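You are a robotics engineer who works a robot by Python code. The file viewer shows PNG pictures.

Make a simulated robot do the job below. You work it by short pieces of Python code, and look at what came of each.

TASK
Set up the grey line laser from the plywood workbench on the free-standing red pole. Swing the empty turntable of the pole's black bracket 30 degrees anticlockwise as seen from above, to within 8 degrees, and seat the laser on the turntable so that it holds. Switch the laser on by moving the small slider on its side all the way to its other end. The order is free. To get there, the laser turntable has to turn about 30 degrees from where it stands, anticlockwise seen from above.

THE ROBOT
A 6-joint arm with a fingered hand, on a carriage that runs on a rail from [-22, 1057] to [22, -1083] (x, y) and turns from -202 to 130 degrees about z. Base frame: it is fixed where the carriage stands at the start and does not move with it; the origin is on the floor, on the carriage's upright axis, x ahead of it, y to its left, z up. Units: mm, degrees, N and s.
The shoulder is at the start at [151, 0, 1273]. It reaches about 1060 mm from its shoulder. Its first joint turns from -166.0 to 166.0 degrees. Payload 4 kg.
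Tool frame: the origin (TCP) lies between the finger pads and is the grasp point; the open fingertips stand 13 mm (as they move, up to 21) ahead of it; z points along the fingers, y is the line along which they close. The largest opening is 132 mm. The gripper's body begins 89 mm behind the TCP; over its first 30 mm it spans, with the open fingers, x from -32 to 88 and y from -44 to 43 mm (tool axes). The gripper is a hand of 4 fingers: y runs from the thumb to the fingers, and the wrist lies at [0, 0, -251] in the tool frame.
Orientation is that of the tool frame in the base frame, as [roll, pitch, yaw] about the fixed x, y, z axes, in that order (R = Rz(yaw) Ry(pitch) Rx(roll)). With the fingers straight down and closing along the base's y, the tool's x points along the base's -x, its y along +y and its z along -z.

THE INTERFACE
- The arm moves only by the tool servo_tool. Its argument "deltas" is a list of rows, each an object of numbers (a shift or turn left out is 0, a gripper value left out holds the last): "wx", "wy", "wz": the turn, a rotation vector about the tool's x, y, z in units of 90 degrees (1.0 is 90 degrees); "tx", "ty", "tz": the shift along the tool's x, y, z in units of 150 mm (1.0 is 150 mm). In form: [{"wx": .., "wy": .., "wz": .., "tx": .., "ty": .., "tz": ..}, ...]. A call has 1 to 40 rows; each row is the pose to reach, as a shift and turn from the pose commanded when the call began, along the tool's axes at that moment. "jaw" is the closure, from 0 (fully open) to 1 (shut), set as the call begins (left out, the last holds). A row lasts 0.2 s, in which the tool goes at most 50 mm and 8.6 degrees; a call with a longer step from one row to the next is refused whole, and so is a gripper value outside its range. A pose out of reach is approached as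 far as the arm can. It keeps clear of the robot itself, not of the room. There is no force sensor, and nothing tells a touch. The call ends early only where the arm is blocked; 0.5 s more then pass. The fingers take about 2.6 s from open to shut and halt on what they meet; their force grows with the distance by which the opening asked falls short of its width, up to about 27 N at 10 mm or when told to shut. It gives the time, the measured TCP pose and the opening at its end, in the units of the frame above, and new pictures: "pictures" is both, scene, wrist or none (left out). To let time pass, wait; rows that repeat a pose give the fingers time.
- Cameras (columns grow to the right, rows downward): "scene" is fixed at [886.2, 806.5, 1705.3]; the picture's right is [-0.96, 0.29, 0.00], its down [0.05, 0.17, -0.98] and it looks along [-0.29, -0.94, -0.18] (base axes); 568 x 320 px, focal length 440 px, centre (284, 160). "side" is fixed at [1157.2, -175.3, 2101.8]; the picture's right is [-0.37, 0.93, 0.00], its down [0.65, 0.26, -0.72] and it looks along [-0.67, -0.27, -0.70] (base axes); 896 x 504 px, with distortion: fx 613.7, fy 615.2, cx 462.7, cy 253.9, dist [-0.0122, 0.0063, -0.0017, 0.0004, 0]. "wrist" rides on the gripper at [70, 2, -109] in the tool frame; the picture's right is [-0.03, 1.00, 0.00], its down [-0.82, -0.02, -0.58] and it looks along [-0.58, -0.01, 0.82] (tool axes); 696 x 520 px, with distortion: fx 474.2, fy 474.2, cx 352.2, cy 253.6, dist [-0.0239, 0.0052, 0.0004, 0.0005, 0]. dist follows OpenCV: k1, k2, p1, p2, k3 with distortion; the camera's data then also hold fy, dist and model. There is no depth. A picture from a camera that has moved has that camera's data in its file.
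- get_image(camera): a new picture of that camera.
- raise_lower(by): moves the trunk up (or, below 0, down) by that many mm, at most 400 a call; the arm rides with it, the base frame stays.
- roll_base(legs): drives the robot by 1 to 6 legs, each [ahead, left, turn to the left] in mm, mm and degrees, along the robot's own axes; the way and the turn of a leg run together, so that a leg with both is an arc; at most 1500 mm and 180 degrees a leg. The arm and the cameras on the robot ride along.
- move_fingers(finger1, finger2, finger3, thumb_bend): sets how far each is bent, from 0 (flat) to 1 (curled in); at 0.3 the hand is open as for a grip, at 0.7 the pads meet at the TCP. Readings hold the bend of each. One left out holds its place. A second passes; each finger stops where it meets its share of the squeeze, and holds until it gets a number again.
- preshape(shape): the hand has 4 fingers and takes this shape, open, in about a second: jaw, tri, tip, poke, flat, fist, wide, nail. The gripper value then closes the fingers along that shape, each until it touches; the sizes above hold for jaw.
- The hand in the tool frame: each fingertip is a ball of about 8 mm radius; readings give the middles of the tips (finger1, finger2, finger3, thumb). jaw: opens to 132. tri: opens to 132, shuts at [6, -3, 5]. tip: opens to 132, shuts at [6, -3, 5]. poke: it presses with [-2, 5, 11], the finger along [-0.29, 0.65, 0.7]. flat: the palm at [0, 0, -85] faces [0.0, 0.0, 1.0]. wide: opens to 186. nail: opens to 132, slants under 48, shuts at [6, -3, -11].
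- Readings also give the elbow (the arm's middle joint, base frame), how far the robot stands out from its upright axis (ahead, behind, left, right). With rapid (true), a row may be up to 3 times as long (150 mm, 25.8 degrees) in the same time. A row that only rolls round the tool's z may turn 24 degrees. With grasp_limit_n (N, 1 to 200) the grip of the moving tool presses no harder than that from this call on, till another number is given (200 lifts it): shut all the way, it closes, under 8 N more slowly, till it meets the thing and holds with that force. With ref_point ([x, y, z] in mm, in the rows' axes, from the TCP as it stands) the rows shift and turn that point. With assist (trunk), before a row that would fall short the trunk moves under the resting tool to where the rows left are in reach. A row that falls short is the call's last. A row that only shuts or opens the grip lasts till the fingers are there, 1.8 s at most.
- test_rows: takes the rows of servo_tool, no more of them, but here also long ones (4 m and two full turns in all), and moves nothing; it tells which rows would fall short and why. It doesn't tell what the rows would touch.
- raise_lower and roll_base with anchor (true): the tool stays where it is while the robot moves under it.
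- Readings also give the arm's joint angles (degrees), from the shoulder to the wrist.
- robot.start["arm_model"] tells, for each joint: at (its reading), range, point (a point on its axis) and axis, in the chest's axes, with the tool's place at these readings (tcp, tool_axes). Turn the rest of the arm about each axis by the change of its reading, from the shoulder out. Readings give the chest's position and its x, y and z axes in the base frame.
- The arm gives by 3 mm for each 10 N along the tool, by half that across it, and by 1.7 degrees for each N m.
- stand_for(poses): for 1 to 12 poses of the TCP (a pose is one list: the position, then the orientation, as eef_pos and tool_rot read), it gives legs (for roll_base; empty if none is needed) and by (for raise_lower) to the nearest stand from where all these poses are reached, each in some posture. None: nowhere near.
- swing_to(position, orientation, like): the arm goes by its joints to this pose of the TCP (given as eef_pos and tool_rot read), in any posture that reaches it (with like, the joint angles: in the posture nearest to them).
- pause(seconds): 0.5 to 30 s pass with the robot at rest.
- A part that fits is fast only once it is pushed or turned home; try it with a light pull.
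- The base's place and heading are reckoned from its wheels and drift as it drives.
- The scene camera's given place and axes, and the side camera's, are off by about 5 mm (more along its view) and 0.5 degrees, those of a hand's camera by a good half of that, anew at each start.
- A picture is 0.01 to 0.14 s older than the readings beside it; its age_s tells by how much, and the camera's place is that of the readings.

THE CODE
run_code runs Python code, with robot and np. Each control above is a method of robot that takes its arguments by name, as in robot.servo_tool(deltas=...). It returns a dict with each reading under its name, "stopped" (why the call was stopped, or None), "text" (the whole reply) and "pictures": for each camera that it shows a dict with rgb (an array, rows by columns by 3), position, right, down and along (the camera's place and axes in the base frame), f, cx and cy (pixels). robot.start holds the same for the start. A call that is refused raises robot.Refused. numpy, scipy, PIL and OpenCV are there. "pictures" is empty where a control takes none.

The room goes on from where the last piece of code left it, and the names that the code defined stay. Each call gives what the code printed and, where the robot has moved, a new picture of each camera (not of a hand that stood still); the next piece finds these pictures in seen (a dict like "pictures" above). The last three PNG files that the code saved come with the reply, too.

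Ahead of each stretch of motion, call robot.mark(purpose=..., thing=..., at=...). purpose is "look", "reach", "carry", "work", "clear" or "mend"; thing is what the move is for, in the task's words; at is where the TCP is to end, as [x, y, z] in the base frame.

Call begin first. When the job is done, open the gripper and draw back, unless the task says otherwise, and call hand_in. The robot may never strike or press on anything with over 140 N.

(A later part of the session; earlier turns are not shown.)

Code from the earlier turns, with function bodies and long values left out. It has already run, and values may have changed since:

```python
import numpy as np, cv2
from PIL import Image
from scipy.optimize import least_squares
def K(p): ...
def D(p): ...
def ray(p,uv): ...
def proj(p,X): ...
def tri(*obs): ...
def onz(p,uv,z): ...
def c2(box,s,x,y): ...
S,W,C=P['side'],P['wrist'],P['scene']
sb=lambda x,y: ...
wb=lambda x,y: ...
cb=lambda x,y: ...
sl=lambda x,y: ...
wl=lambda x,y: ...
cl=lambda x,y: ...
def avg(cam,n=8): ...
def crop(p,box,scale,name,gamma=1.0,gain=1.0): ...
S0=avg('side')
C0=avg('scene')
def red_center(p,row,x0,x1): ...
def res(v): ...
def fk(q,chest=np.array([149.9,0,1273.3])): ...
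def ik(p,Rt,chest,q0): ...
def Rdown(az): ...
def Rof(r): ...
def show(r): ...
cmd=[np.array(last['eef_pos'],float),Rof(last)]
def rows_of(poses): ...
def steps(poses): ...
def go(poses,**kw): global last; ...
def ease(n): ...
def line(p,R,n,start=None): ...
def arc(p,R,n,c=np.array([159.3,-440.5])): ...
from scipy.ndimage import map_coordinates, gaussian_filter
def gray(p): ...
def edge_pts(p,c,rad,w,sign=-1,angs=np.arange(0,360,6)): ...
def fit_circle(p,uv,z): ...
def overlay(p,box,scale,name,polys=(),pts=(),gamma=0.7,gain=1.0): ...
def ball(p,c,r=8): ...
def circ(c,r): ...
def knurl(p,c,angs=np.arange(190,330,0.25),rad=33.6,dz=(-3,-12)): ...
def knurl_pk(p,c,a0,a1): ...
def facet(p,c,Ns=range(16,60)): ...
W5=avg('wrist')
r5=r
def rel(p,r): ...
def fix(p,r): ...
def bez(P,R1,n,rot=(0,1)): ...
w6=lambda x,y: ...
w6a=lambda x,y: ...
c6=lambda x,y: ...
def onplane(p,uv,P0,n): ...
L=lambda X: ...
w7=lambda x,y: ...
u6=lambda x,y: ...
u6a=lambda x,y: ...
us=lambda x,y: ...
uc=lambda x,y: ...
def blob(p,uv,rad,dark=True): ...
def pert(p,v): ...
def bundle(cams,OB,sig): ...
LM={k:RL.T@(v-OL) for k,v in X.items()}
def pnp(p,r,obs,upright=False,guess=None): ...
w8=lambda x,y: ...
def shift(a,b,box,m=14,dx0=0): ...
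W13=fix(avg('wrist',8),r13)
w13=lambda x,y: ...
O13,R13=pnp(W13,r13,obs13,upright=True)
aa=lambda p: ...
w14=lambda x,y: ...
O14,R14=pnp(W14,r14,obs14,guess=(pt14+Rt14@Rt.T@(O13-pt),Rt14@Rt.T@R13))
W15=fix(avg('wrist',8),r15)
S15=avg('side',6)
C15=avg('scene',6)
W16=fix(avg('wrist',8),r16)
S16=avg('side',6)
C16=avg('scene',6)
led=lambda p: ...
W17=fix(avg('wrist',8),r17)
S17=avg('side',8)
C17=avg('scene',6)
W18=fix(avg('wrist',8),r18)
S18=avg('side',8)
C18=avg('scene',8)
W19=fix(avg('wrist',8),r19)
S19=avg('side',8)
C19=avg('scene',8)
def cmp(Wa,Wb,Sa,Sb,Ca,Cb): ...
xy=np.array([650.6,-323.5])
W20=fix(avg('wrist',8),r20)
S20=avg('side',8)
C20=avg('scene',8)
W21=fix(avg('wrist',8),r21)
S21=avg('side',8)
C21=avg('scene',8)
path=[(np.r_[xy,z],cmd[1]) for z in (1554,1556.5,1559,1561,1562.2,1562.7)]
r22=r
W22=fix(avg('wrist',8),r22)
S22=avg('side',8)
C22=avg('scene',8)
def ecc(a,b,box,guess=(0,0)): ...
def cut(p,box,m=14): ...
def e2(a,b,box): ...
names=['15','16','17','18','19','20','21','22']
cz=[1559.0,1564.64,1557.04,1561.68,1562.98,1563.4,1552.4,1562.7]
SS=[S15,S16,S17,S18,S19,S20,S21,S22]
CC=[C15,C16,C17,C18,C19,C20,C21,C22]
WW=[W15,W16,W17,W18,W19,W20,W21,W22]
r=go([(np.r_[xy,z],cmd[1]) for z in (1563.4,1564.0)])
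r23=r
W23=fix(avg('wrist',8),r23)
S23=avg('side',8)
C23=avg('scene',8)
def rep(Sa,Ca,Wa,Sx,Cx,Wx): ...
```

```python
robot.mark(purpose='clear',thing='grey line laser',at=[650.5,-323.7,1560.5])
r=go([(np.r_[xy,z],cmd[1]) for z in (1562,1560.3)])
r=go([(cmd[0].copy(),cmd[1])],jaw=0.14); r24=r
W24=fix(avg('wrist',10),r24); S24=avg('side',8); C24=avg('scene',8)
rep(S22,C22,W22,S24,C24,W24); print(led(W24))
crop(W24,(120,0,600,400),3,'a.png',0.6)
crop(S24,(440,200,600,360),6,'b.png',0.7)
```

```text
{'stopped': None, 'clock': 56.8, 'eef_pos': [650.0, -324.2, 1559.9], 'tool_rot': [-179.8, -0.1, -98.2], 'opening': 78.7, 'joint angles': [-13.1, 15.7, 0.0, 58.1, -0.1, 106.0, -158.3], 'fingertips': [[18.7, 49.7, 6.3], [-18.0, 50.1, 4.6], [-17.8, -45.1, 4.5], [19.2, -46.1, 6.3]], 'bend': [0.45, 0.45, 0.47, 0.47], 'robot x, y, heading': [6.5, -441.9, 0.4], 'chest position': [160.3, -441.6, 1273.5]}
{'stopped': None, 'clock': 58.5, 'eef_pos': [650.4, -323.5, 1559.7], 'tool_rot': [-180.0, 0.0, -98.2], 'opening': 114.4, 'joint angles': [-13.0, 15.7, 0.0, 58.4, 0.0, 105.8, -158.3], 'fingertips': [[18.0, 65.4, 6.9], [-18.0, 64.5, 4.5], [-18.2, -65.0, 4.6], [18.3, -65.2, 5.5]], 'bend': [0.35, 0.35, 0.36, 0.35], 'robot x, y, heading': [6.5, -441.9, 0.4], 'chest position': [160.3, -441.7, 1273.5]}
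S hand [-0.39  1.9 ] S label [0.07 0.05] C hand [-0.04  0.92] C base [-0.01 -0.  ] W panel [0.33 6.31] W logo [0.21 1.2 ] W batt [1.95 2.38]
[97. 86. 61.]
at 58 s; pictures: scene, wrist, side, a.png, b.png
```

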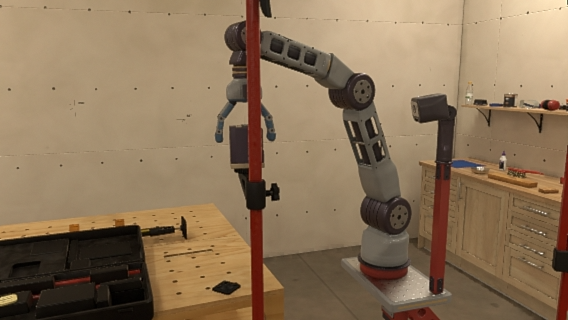

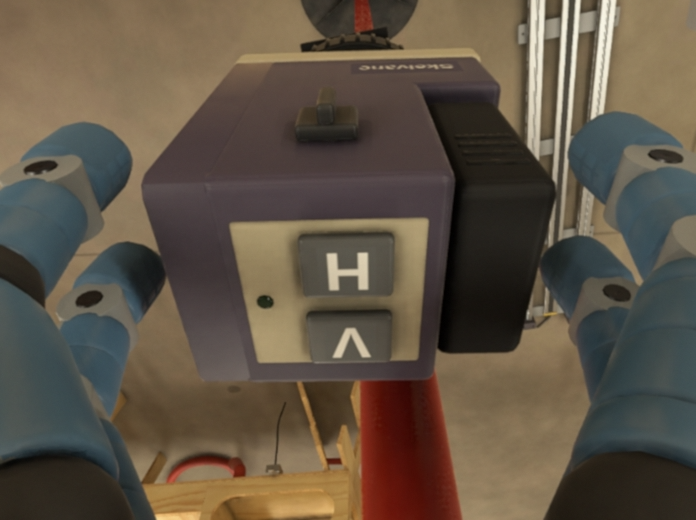

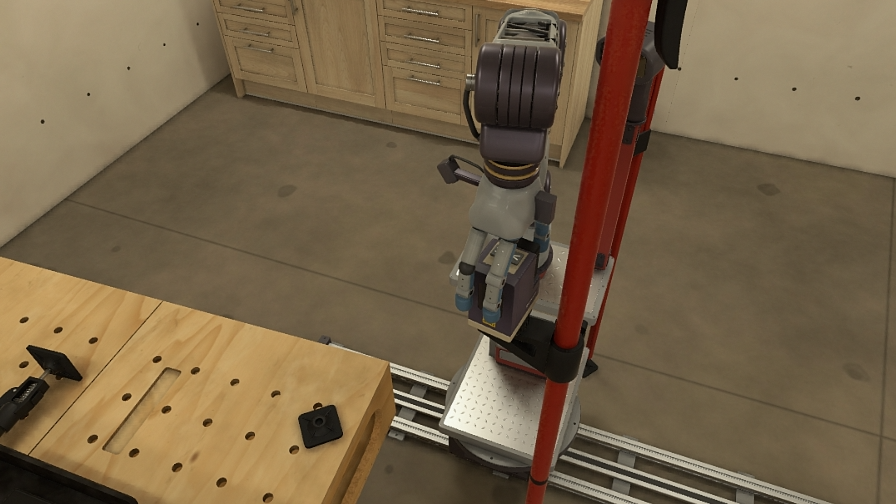

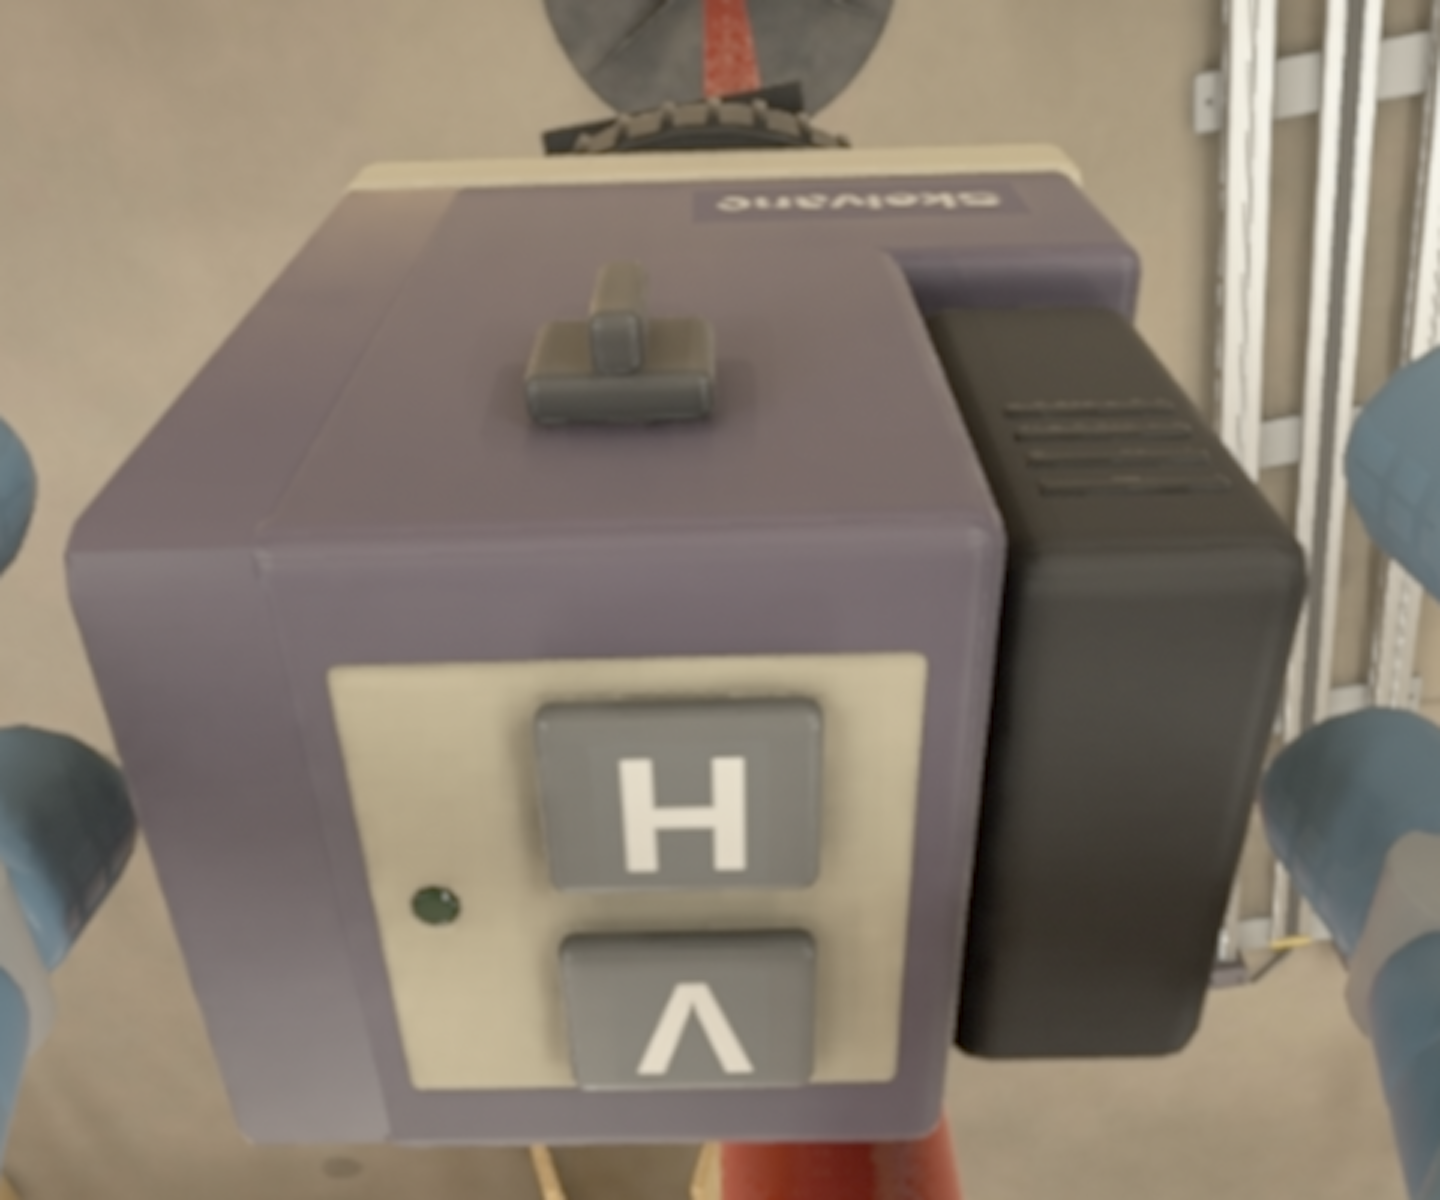

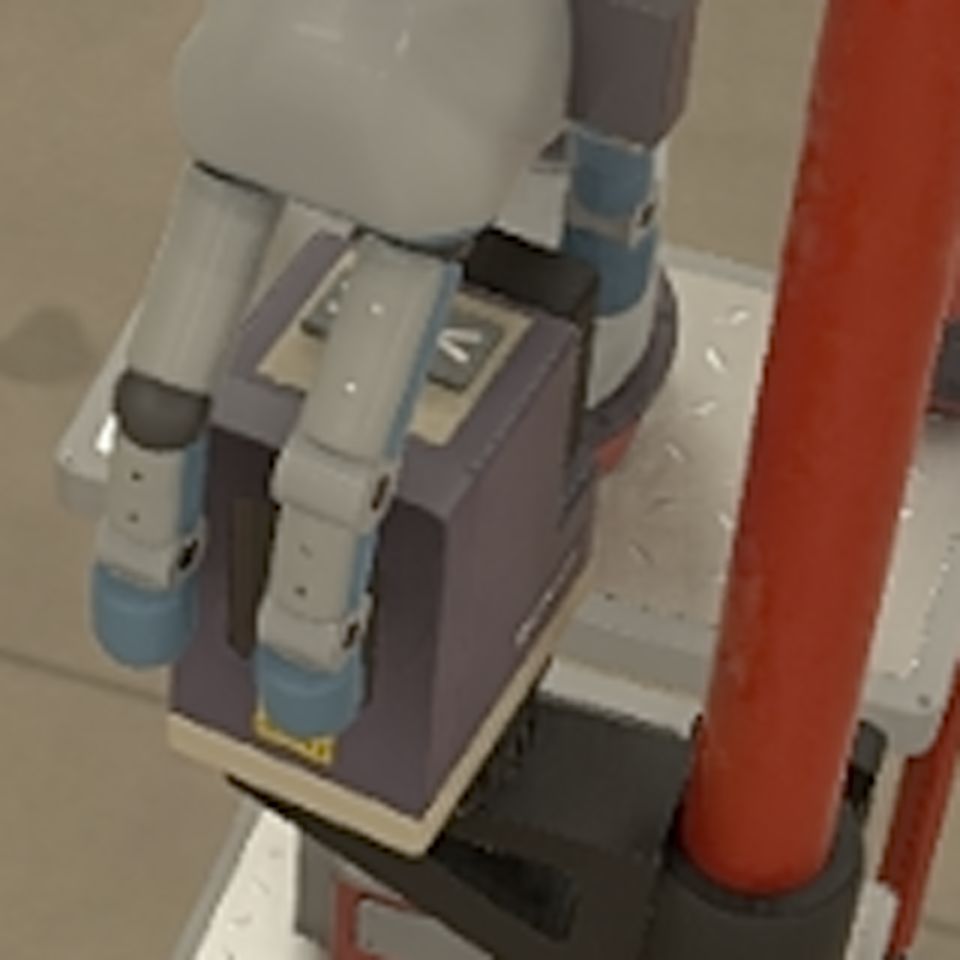

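```python
w24=lambda x,y:c2((120,0),3,x,y)
obs24={'p1':w24(327,668),'p2':w24(927,653),'p3':w24(894,1079),'p4':w24(414,1089),'H':w24(684,814),'LED':w24(436,904),'base_f':w24(346,193),'seam':w24(259,567),'seam2':w24(391,1144),'step':w24(886,252),'logo':w24(858,201)}
O24,R24=pnp(W24,r24,obs24,upright=True,guess=(O14-[0,0,22],R14))
print('base centre',(O24+R24@[0,6.5,-105.5]).round(1))
# rectify the battery's side (x=-24) and top (z=-4.5) in the laser frame, before and now
def rect(p,Ow,R,fn,us,vs):
    U,V=np.meshgrid(us,vs); Xl=fn(U.ravel(),V.ravel()); uv=proj(p,Ow+Xl@R.T)
    a=np.stack([map_coordinates(np.asarray(p['rgb'],float)[...,k],[uv[:,1],uv[:,0]],order=3) for k in range(3)],1).reshape(*U.shape,3)
    return (np.clip(a*1.4/255,0,1)**0.55*255).astype(np.uint8)
side=lambda u,v:np.stack([0*u-24,u,v],1); top=lambda u,v:np.stack([v,u,0*u-4.5],1)
A=[rect(p,Ow,R,side,np.arange(15,55,.1),np.arange(5,-85,-.1)) for p,Ow,R in ((W13,O13,R13),(W24,O24,R24))]
B=[rect(p,Ow,R,top,np.arange(15,55,.1),np.arange(-45,45,.1)) for p,Ow,R in ((W13,O13,R13),(W24,O24,R24))]
Image.fromarray(np.concatenate(A+B,1)).save('a.png')
Rb=Rdown(171.8); bc=O24+R24@[0,35.5,-4.5]; tb=bc+Rb@[18,0,-13]; print(bc,tb)
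for p_,az_ in (((650,-324,1620),262),((620,-340,1620),215),(tb+[0,0,8],171.8),(tb-[0,0,10],171.8)):
    print(ik(np.array(p_,float),Rdown(az_),np.array([160.3,-441.7,1313.5]),np.array([-13,15,0,58,0,105,-120.])))
```

```text
laser O [ 654.7 -323.5 1585.8] rot [-0.22 -0.63 81.77] rms 1.01
base centre [ 648.8 -321.4 1480.3]
[ 619.57445767 -318.33244801 1581.2095958 ] [ 601.75848551 -315.7651272  1594.2095958 ]
(array([ -13.5,   17.1,    0. ,   53.2,    0. ,  109.7, -158.5]), 0.0)
(array([ -12.5,   11.5,    0. ,   61.1,    0. ,  107.3, -112.5]), 0.0)
(array([-15.9,   8.6,   0. ,  67.9,   0. , 103.5, -65.9]), 0.0)
(array([-15.9,   7.7,   0. ,  71.9,   0. , 100.4, -65.9]), 0.0)
at 58 s; pictures: a.png
```

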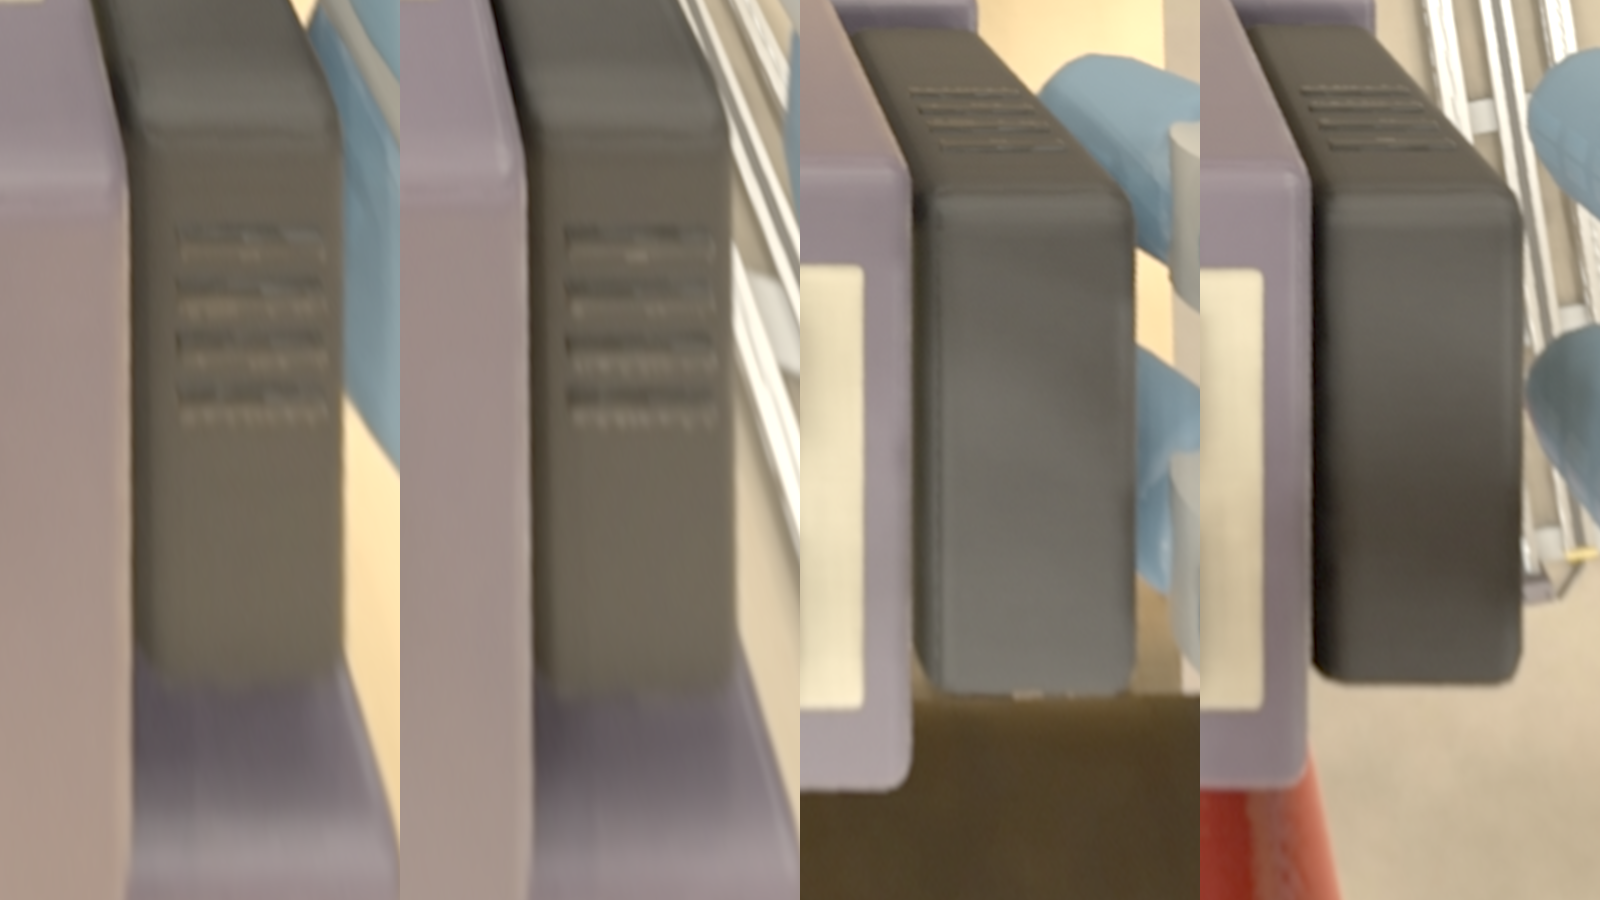

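```python
Bc=np.array([648.5,-322.0,1480.3])
rear=np.array([np.cos(np.radians(171.8)),np.sin(np.radians(171.8)),0])
bc=Bc+29.5*rear+[0,0,105.5-5]; tb=bc+Rb@[18,0,-13]; print(bc,tb)
robot.mark(purpose='mend',thing='battery of the laser',at=tb.round(1).tolist())
r=robot.raise_lower(by=38); show(r)
cmd[0]=cmd[0]+[0,0,38.]
print(cmd[0]-np.array(r['eef_pos']))
hov=tb+[0,0,9]
p0=cmd[0].copy(); path=[]; n=18
for i,u in enumerate(ease(n)):
    v=np.clip((u-0.1)/0.9,0,1)
    p_=p0+(hov-p0)*u+np.array([0,-18*np.sin(np.pi*u),0])
    t=(i+1)/n; zb=np.interp(t,[0,0.06,0.12,0.2,0.3,0.7,0.85,0.95,1],[p0[2],p0[2]+5,p0[2]+13,1619,1622,1620,1611,1604.5,hov[2]]); p_[2]=zb
    path.append((p_,Rdown(262-90.2*v)))
t=robot.test_rows(deltas=rows_of(path))['text']; print(steps(path),t)
if t.startswith('every row') and r['stopped'] is None and abs(cmd[0][2]-r['eef_pos'][2])<4:
    r=go(path,jaw=1.0,grasp_limit_n=20); r25=r
    W25=fix(avg('wrist',10),r25); S25=avg('side',8); C25=avg('scene',8)
    crop(W25,(120,60,600,460),3,'a.png',0.6)
    crop(S25,(440,170,600,350),6,'b.png',0.7)
    crop(C25,(215,85,305,185),9,'c.png',0.7)
```

```text
[ 619.30160119 -317.79244646 1580.8       ] [ 601.48562903 -315.22512565 1593.8       ]
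{'stopped': None, 'clock': 59.6, 'eef_pos': [650.0, -324.5, 1597.8], 'tool_rot': [-180.0, 0.0, -98.2], 'opening': 114.7, 'joint angles': [-11.9, 24.5, 0.0, 44.5, 0.0, 111.0, -159.5], 'fingertips': [[17.8, 64.4, 6.4], [-18.0, 64.5, 4.5], [-18.2, -65.0, 4.6], [18.3, -65.2, 5.5]], 'bend': [0.36, 0.35, 0.36, 0.35], 'robot x, y, heading': [6.5, -441.9, 0.4], 'chest position': [114.5, -441.7, 1308.0]}
[0.6 1.  0.5]
(np.float64(7.350827309106374), np.float64(8.701703125309537)) every row is in reach
fingertips at the last pose, as now bent (base frame): [[593.0, -250.0, 1597.0], [628.0, -254.0, 1598.0], [610.0, -382.0, 1598.0], [574.0, -377.0, 1597.0]]
Traceback (most recent call last):
  File "code48", line 18, in <module>
    r=go(path,jaw=1.0,grasp_limit_n=20); r25=r
  File "code8", line 19, in go
    r=robot.servo_tool(deltas=rows_of(poses),**kw); last=r
Refused: row 9 steps farther than a row can; nothing moved
at 60 s; pictures: scene, wrist, side
```

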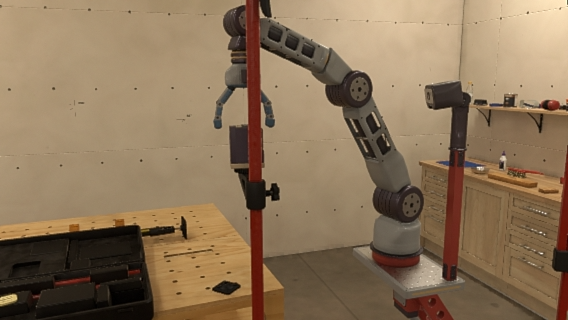

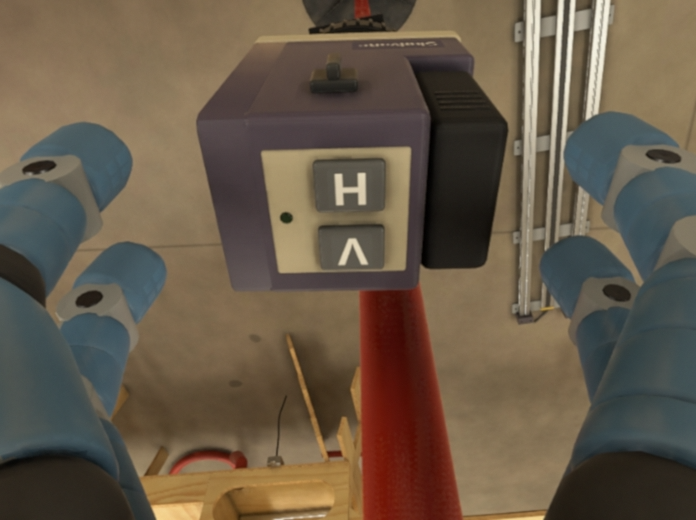

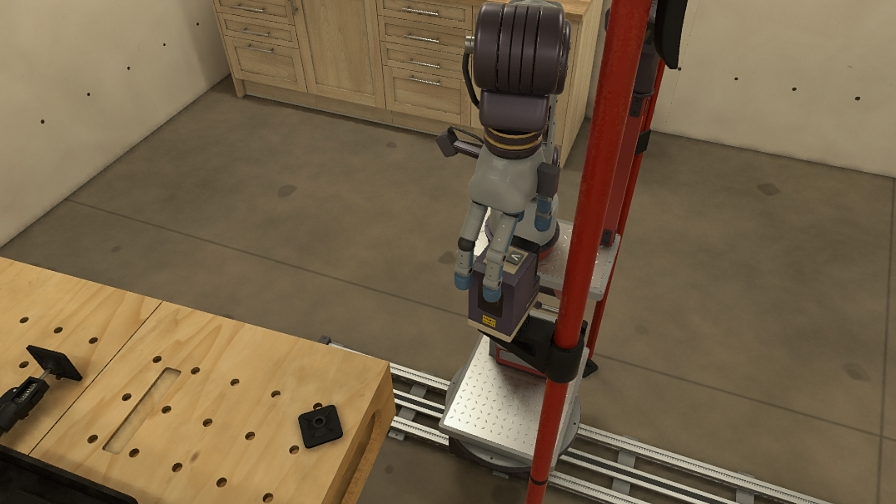

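```python
p0=cmd[0].copy(); path=[]; n=20
for i,u in enumerate(ease(n)):
    v=np.clip((u-0.08)/0.92,0,1)
    p_=p0+(hov-p0)*u+np.array([0,-18*np.sin(np.pi*u),0])
    t=(i+1)/n; p_[2]=np.interp(t,[0,0.05,0.1,0.15,0.25,0.7,0.85,0.95,1],[p0[2],p0[2]+4,p0[2]+9,1611.5,1614,1615,1610,1604.3,hov[2]])
    path.append((p_,Rdown(262-90.2*v)))
q=np.array([-12,24,0,44,0,111,-159.]); mx=0
for p_,R_ in path: q,_=ik(p_,R_,np.array([114.5,-441.7,1308.]),q); mx=max(mx,q[5])
t=robot.test_rows(deltas=rows_of(path))['text']; print(steps(path),mx,t)
if t.startswith('every row') and mx<115.2:
    robot.mark(purpose='mend',thing='battery of the laser',at=tb.round(1).tolist())
    r=go(path,jaw=1.0,grasp_limit_n=20); r25=r
    W25=fix(avg('wrist',10),r25); S25=avg('side',8); C25=avg('scene',8)
    crop(W25,(120,60,600,460),3,'a.png',0.6)
    crop(S25,(440,170,600,350),6,'b.png',0.7)
    crop(C25,(215,85,305,185),9,'c.png',0.7)
```

```text
(np.float64(5.15641699598393), np.float64(7.6686895362113265)) 113.9 every row is in reach
fingertips at the last pose, as now bent (base frame): [[593.0, -250.0, 1597.0], [628.0, -254.0, 1598.0], [610.0, -382.0, 1598.0], [574.0, -377.0, 1597.0]]
{'stopped': None, 'clock': 64.0, 'eef_pos': [602.2, -316.6, 1603.6], 'tool_rot': [-179.7, 0.0, 172.0], 'opening': 0.0, 'joint angles': [-14.1, 16.2, 0.0, 56.4, -0.3, 107.5, -67.5], 'fingertips': [[17.9, 5.9, 5.4], [-18.1, 5.2, 6.1], [-17.4, -6.9, 4.8], [17.9, -6.1, 4.7]], 'bend': [0.71, 0.71, 0.7, 0.7], 'robot x, y, heading': [6.5, -441.9, 0.4], 'chest position': [114.8, -441.6, 1307.9]}
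at 64 s; pictures: scene, wrist, side, a.png, b.png, c.png
```

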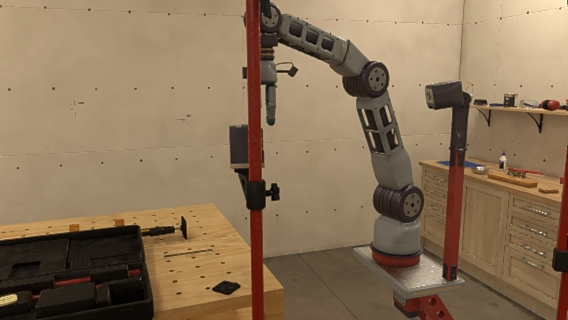

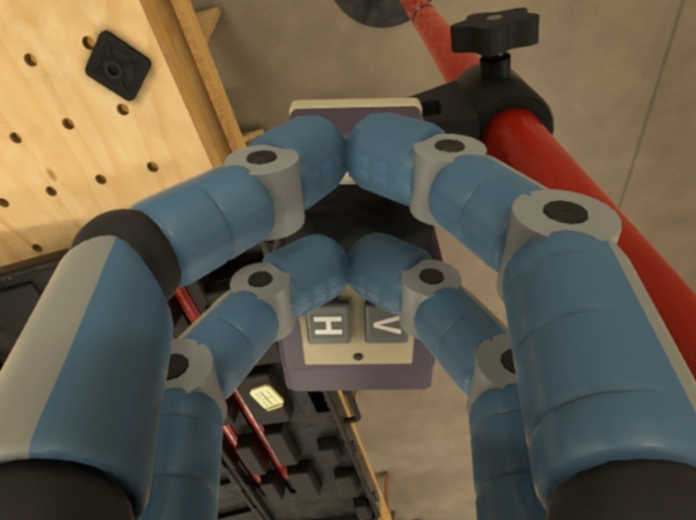

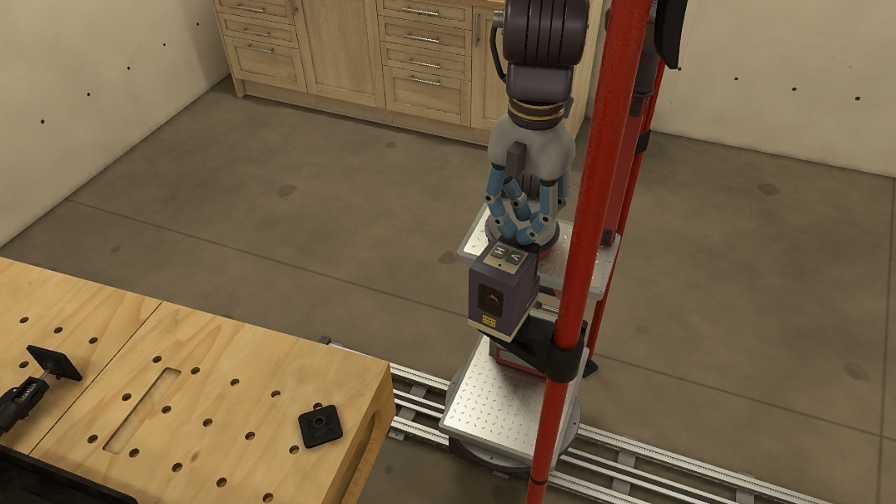

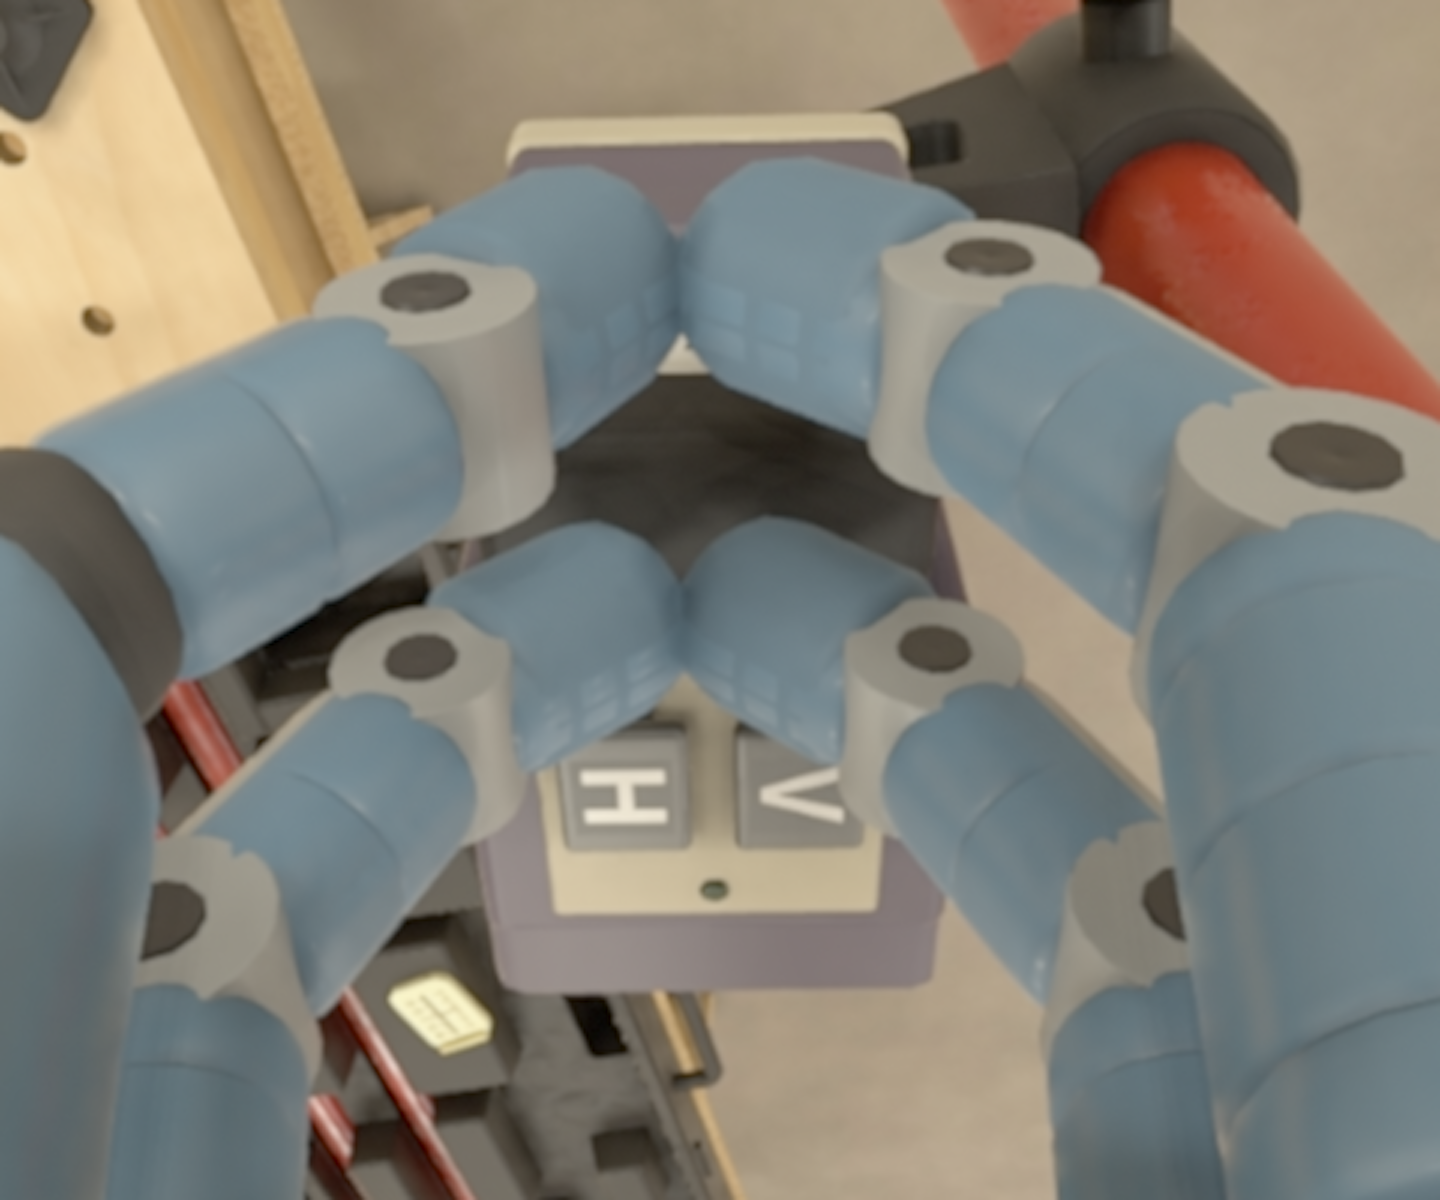

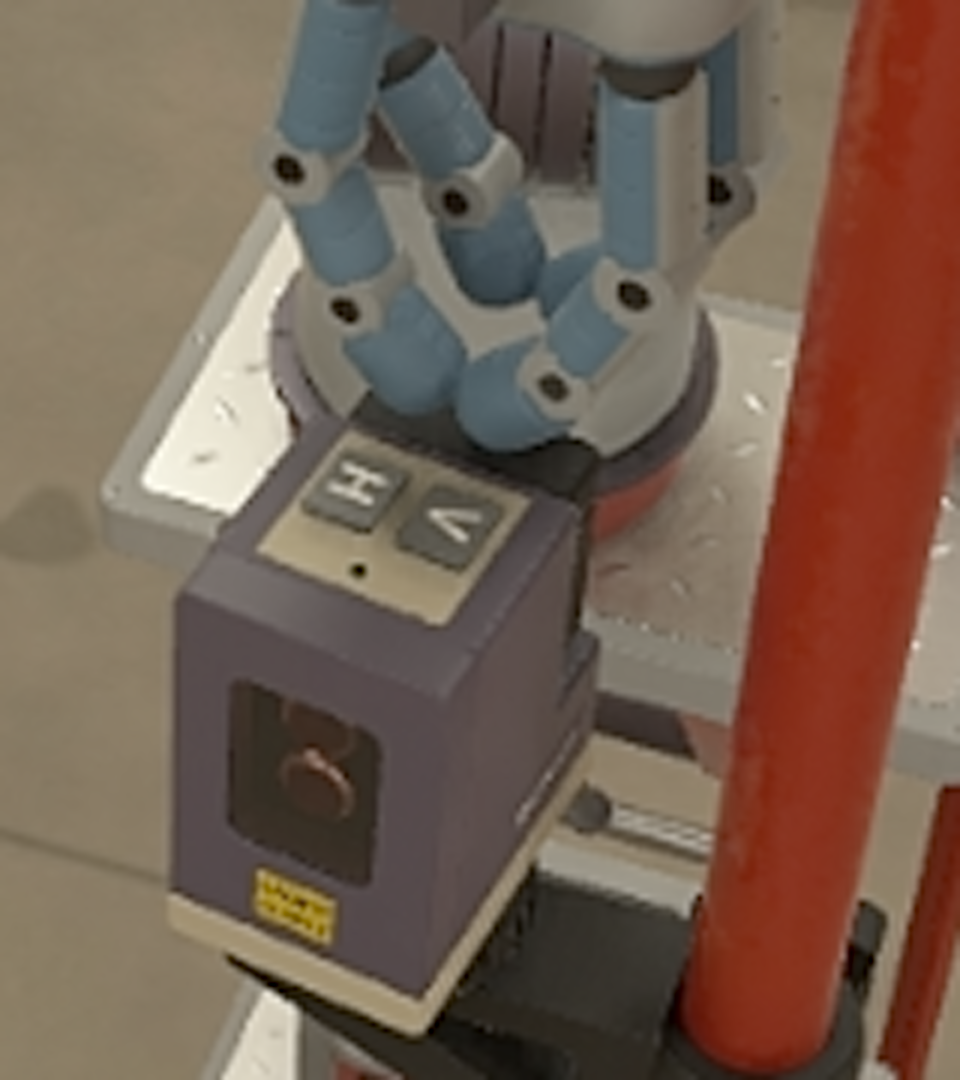

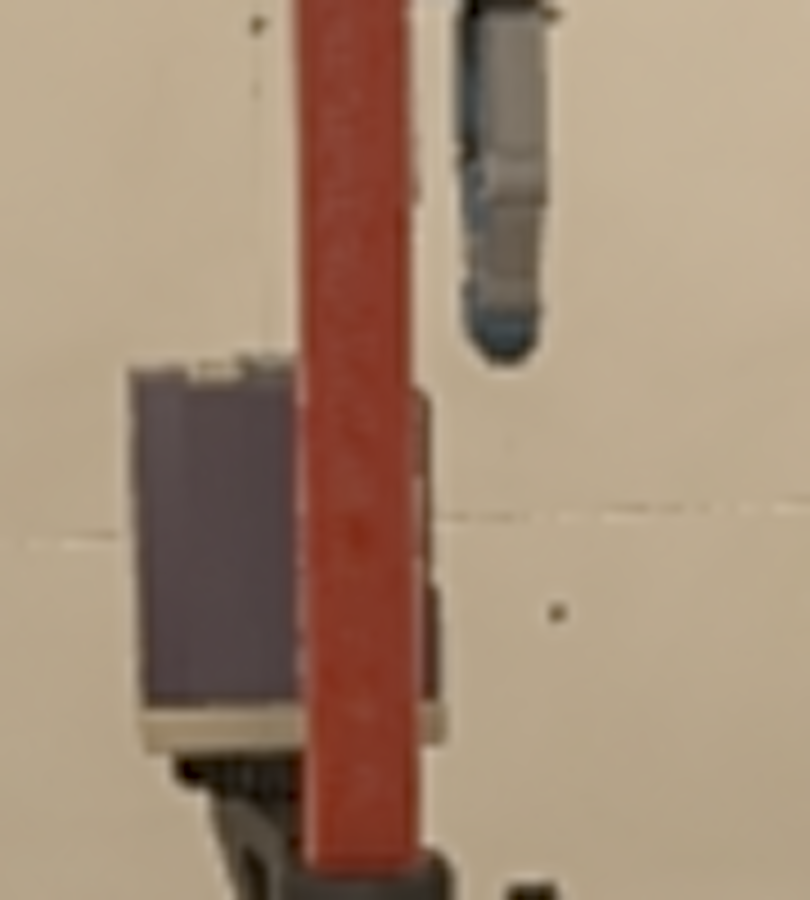

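```python
w25=lambda x,y:c2((120,60),3,x,y)
LM['brl']=np.array([-28.8,49.6,-95.]); LM['brr']=np.array([28.8,49.6,-95.])
obs25={'p1':w25(555,913),'p4':w25(877,910),'H':w25(625,796),'LED':w25(713,889),'brl':w25(516,149),'brr':w25(898,142)}
O25,R25=pnp(W25,r25,obs25,upright=True,guess=(O24,R24))
Rt25=Rof(r25); pt25=np.array(r25['eef_pos'])
for f_ in r25['fingertips']: print((R25.T@(pt25+Rt25@f_-O25)).round(1))
print(cmd[0])
```

```text
laser O [ 653.6 -323.5 1585.9] rot [-0.23 -0.61 82.42] rms 1.04
[ 6.2 69.6 12.5]
[ 5.2 33.6 11.7]
[-6.9 34.4 13.2]
[-5.8 69.7 13.4]
[ 601.48562903 -315.22512565 1602.8       ]
at 64 s; pictures: none, as the robot has not moved
```

```python
robot.mark(purpose='mend',thing='battery of the laser',at=[600.2,-315,1592.5])
xyb=cmd[0][:2]+1.3*rear[:2]; q0=cmd[0][:2].copy()
path=[(np.r_[q0+(xyb-q0)*min(1,(i+1)/2),z],cmd[1]) for i,z in enumerate((1601,1598,1595,1592.8,1590.8,1589,1587.5,1586.5))]
r=go(path); r26=r
W26=fix(avg('wrist',10),r26); S26=avg('side',8); C26=avg('scene',8)
def rep2(Sa,Ca,Sx,Cx): print('S label',e2(Sa,Sx,(478,312,500,330)),'S panel',e2(Sa,Sx,(480,252,515,278)),'C base',e2(Ca,Cx,(229,157,246,167)),'collar',e2(Sa,Sx,(548,340,585,385)))
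rep2(S25,C25,S26,C26)
crop(W26,(200,80,520,440),3,'a.png',0.6)
crop(S26,(460,210,570,345),8,'b.png',0.7)
```

```text
{'stopped': None, 'clock': 65.7, 'eef_pos': [598.8, -315.9, 1594.3], 'tool_rot': [179.8, 0.8, 171.7], 'opening': 0.0, 'joint angles': [-14.2, 14.7, 0.0, 59.9, -0.1, 104.6, -67.1], 'fingertips': [[17.4, 4.6, 3.9], [-18.0, 4.2, 3.5], [-18.2, -6.4, 3.4], [17.8, -4.6, 4.3]], 'bend': [0.71, 0.72, 0.71, 0.7], 'robot x, y, heading': [6.5, -441.9, 0.4], 'chest position': [114.2, -441.6, 1308.1]}
S label [-0.01 -0.01] S panel [-0.03 -0.03] C base [-0.01  0.01] collar [-0.01  0.01]
at 66 s; pictures: scene, wrist, side, a.png, b.png
```

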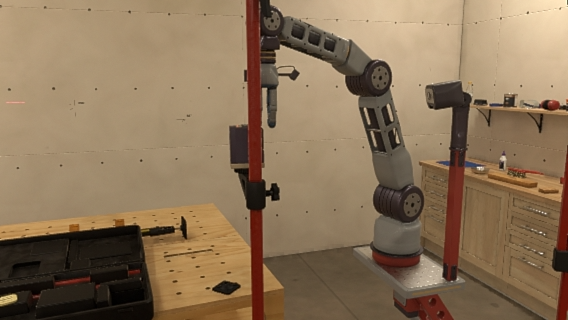

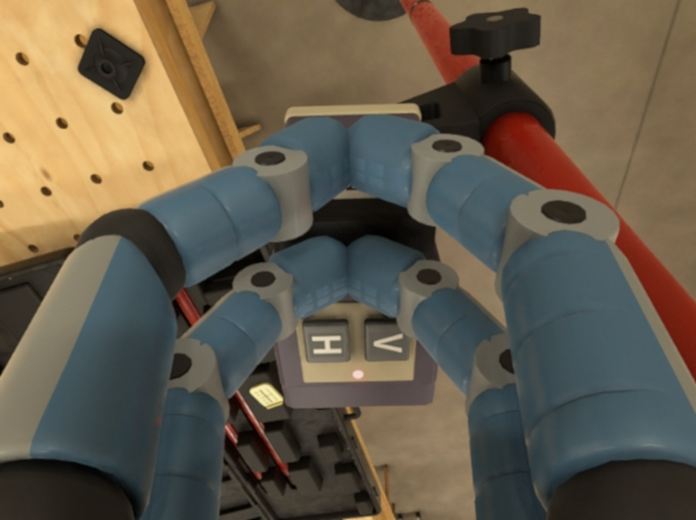

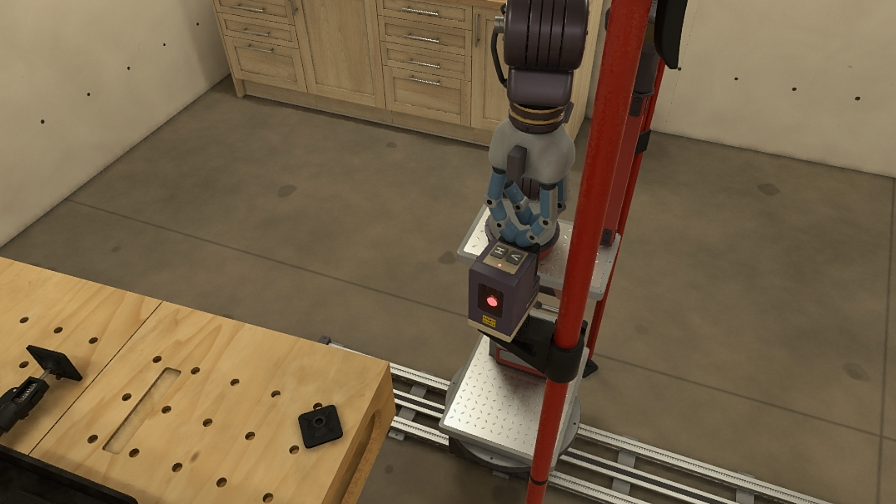

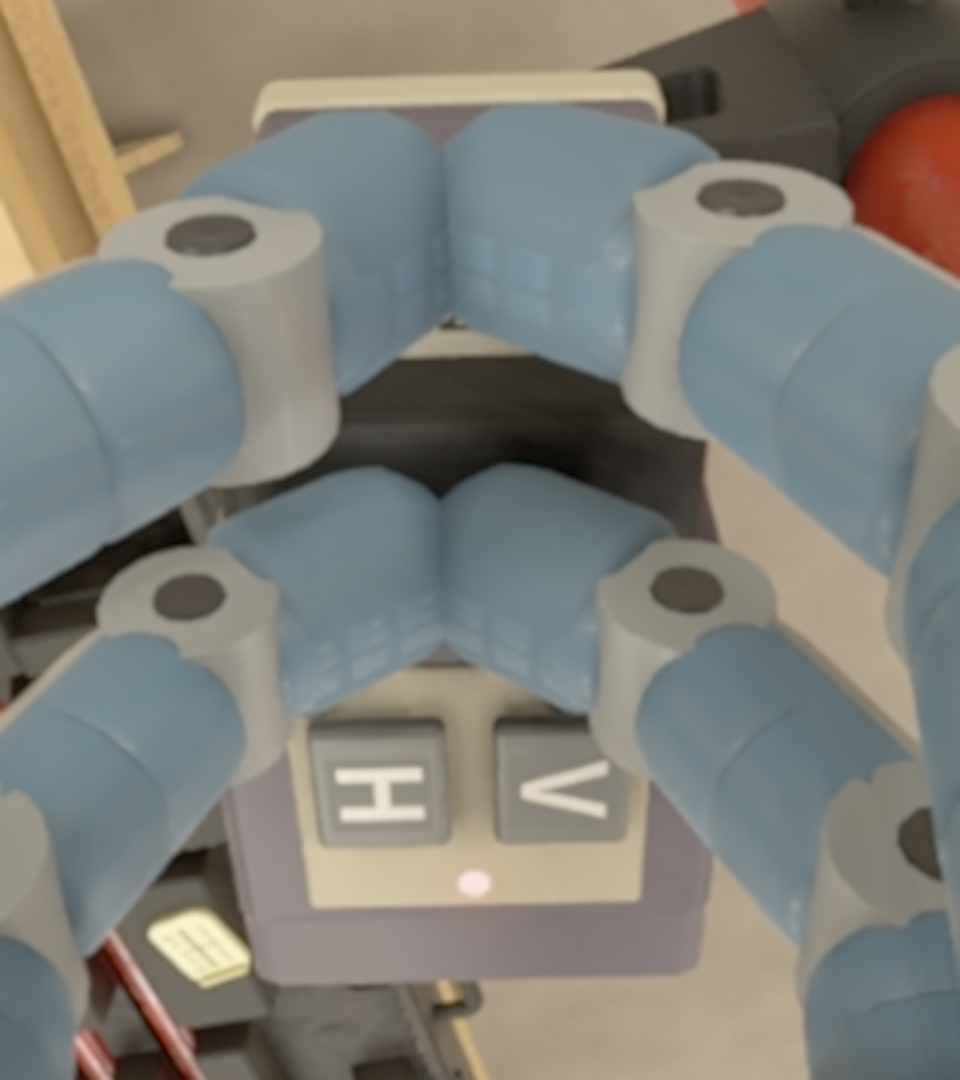

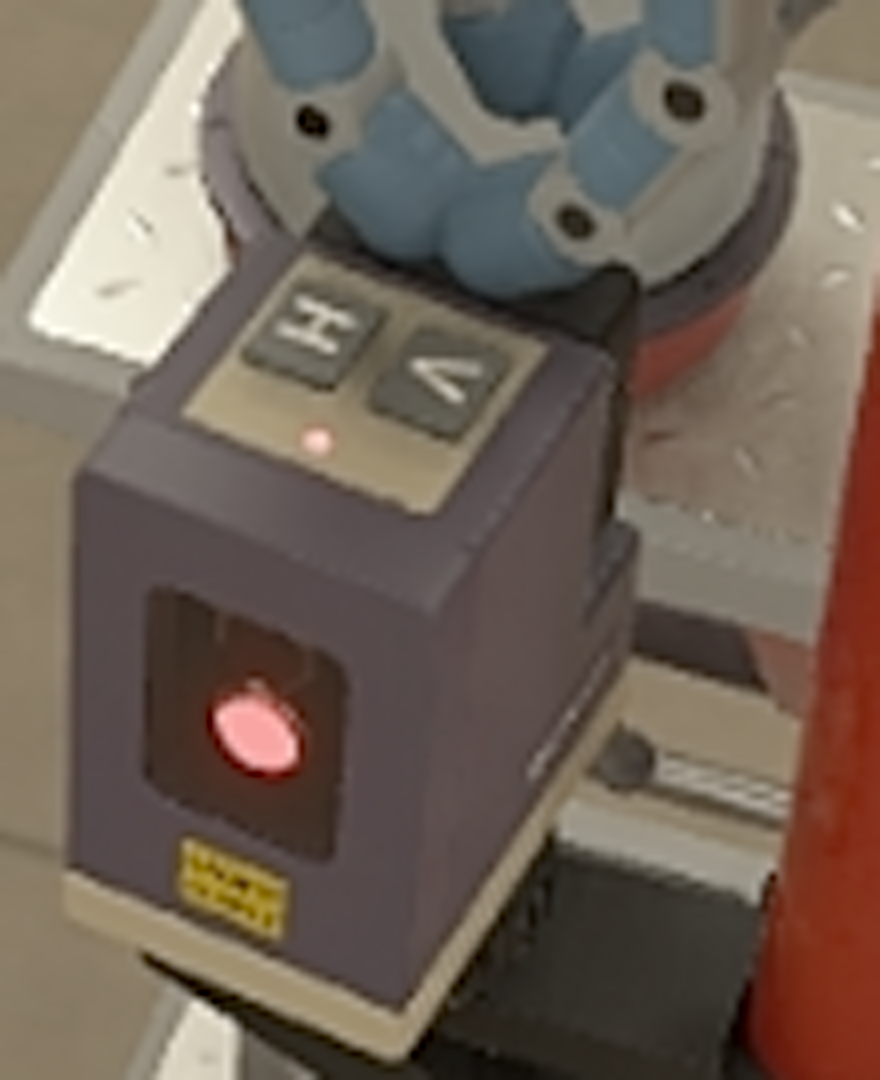

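```python
def d3(Sa,Ca,Sb,Cb,Sboxes=((478,312,500,330),(470,318,520,340)),Cboxes=((229,157,246,167),)):
    Pl=np.array([690.,-328,1500]); Pb=np.array([675.,-297,1486])
    J=lambda p,P_:np.stack([(proj(p,P_+e)[0]-proj(p,P_)[0]) for e in np.eye(3)],1)
    A=[];b=[]
    for bx in Sboxes: A.append(J(S,Pl)); b.append(e2(Sa,Sb,bx))
    for bx in Cboxes: A.append(J(C,Pb)); b.append(e2(Ca,Cb,bx))
    A=np.vstack(A); b=np.concatenate(b); x=np.linalg.lstsq(A,b,rcond=None)[0]
    return x.round(2),(A@x-b).round(2)
for n,Sx,Cx in (('15 loose, pressed',S15,C15),('17 loose, pressed',S17,C17),('21 fast, pressed',S21,C21),('23 fast, pulled',S23,C23),('24 let go',S24,C24),('25',S25,C25),('26 battery pressed',S26,C26)):
    print(n,*d3(S22,C22,Sx,Cx))
```

```text
15 loose, pressed [-1.04  0.09 -0.32] [-0.04  0.01  0.05 -0.02 -0.01  0.  ]
17 loose, pressed [-1.7  -0.36 -0.45] [-0.02 -0.    0.03 -0.02 -0.04  0.03]
21 fast, pressed [-0.03 -0.02 -0.01] [ 0.01 -0.01 -0.    0.   -0.    0.  ]
23 fast, pulled [0.01 0.   0.01] [-0.    0.   -0.    0.    0.01 -0.  ]
24 let go [0.04 0.07 0.02] [-0.03 -0.02  0.03  0.02  0.   -0.  ]
25 [0.01 0.   0.02] [ 0. -0.  0. -0. -0.  0.]
26 battery pressed [ 0.   -0.01  0.01] [-0.    0.   -0.    0.    0.01 -0.01]
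at 66 s; pictures: none, as the robot has not moved
```

```python
robot.mark(purpose='clear',thing='grey line laser',at=[470,-430,1620])
p0=cmd[0].copy()
r=go([(p0+[0,0,d],cmd[1]) for d in (3,8,14,20)])
path=bez([(570,-335,1622),(470,-430,1620)],cmd[1],13)
t=robot.test_rows(deltas=rows_of(path))['text']; print(steps(path),t)
r=go(path,jaw=0.0,grasp_limit_n=200); r27=r
W27=fix(avg('wrist',10),r27); S27=avg('side',10); C27=avg('scene',10)
print('laser shift since pull test',*d3(S22,C22,S27,C27))
print('collar',e2(S0,S27,(552,345,580,378)),'foot',e2(S0,S27,(296,400,346,450)),'case',e2(C0,C27,(60,230,160,300)))
for nm,p,r_ in (('after turn',fix(W5,r5),r5),('seated',W24,r24)):
    print(nm,knurl_pk(p,[648.3,-322.3,1479.8],243,287))
crop(S27,(450,225,590,390),6,'a.png',0.7)
crop(W27,(330,180,630,440),4,'b.png',0.6)
```

```text
{'stopped': None, 'clock': 67.0, 'eef_pos': [599.7, -315.3, 1606.1], 'tool_rot': [180.0, 0.0, 171.6], 'opening': 0.0, 'joint angles': [-14.2, 16.1, 0.0, 56.0, 0.0, 107.9, -67.0], 'fingertips': [[17.4, 4.6, 3.9], [-18.1, 3.9, 5.1], [-18.2, -6.4, 3.4], [17.8, -4.6, 4.3]], 'bend': [0.71, 0.72, 0.71, 0.7], 'robot x, y, heading': [6.5, -441.9, 0.4], 'chest position': [114.9, -441.6, 1307.9]}
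(np.float64(21.1054584419589), np.float64(1.4618791371549932e-15)) every row is in reach
fingertips at the last pose, as now bent (base frame): [[453.0, -423.0, 1616.0], [488.0, -429.0, 1615.0], [487.0, -439.0, 1616.0], [451.0, -432.0, 1616.0]]
{'stopped': None, 'clock': 69.9, 'eef_pos': [470.6, -429.8, 1619.8], 'tool_rot': [180.0, 0.0, 171.6], 'opening': 131.4, 'joint angles': [-1.3, -4.9, 0.0, 79.7, 0.0, 105.2, -79.9], 'fingertips': [[17.9, 73.9, 6.2], [-17.9, 74.5, 5.6], [-18.4, -74.4, 4.6], [18.6, -74.9, 5.4]], 'bend': [0.3, 0.3, 0.3, 0.3], 'robot x, y, heading': [6.5, -441.9, 0.4], 'chest position': [114.7, -441.6, 1308.0]}
laser shift since pull test [0.03 0.02 0.01] [-0.01 -0.01  0.01  0.   -0.01  0.01]
collar [ 0.17 -0.05] foot [ 0.06 -0.1 ] case [-0.03  0.  ]
after turn [244.  250.6 260.8 271.  281.2]
seated [250.6 260.8 270.9 281.2]
at 70 s; pictures: scene, wrist, side, a.png, b.png
```

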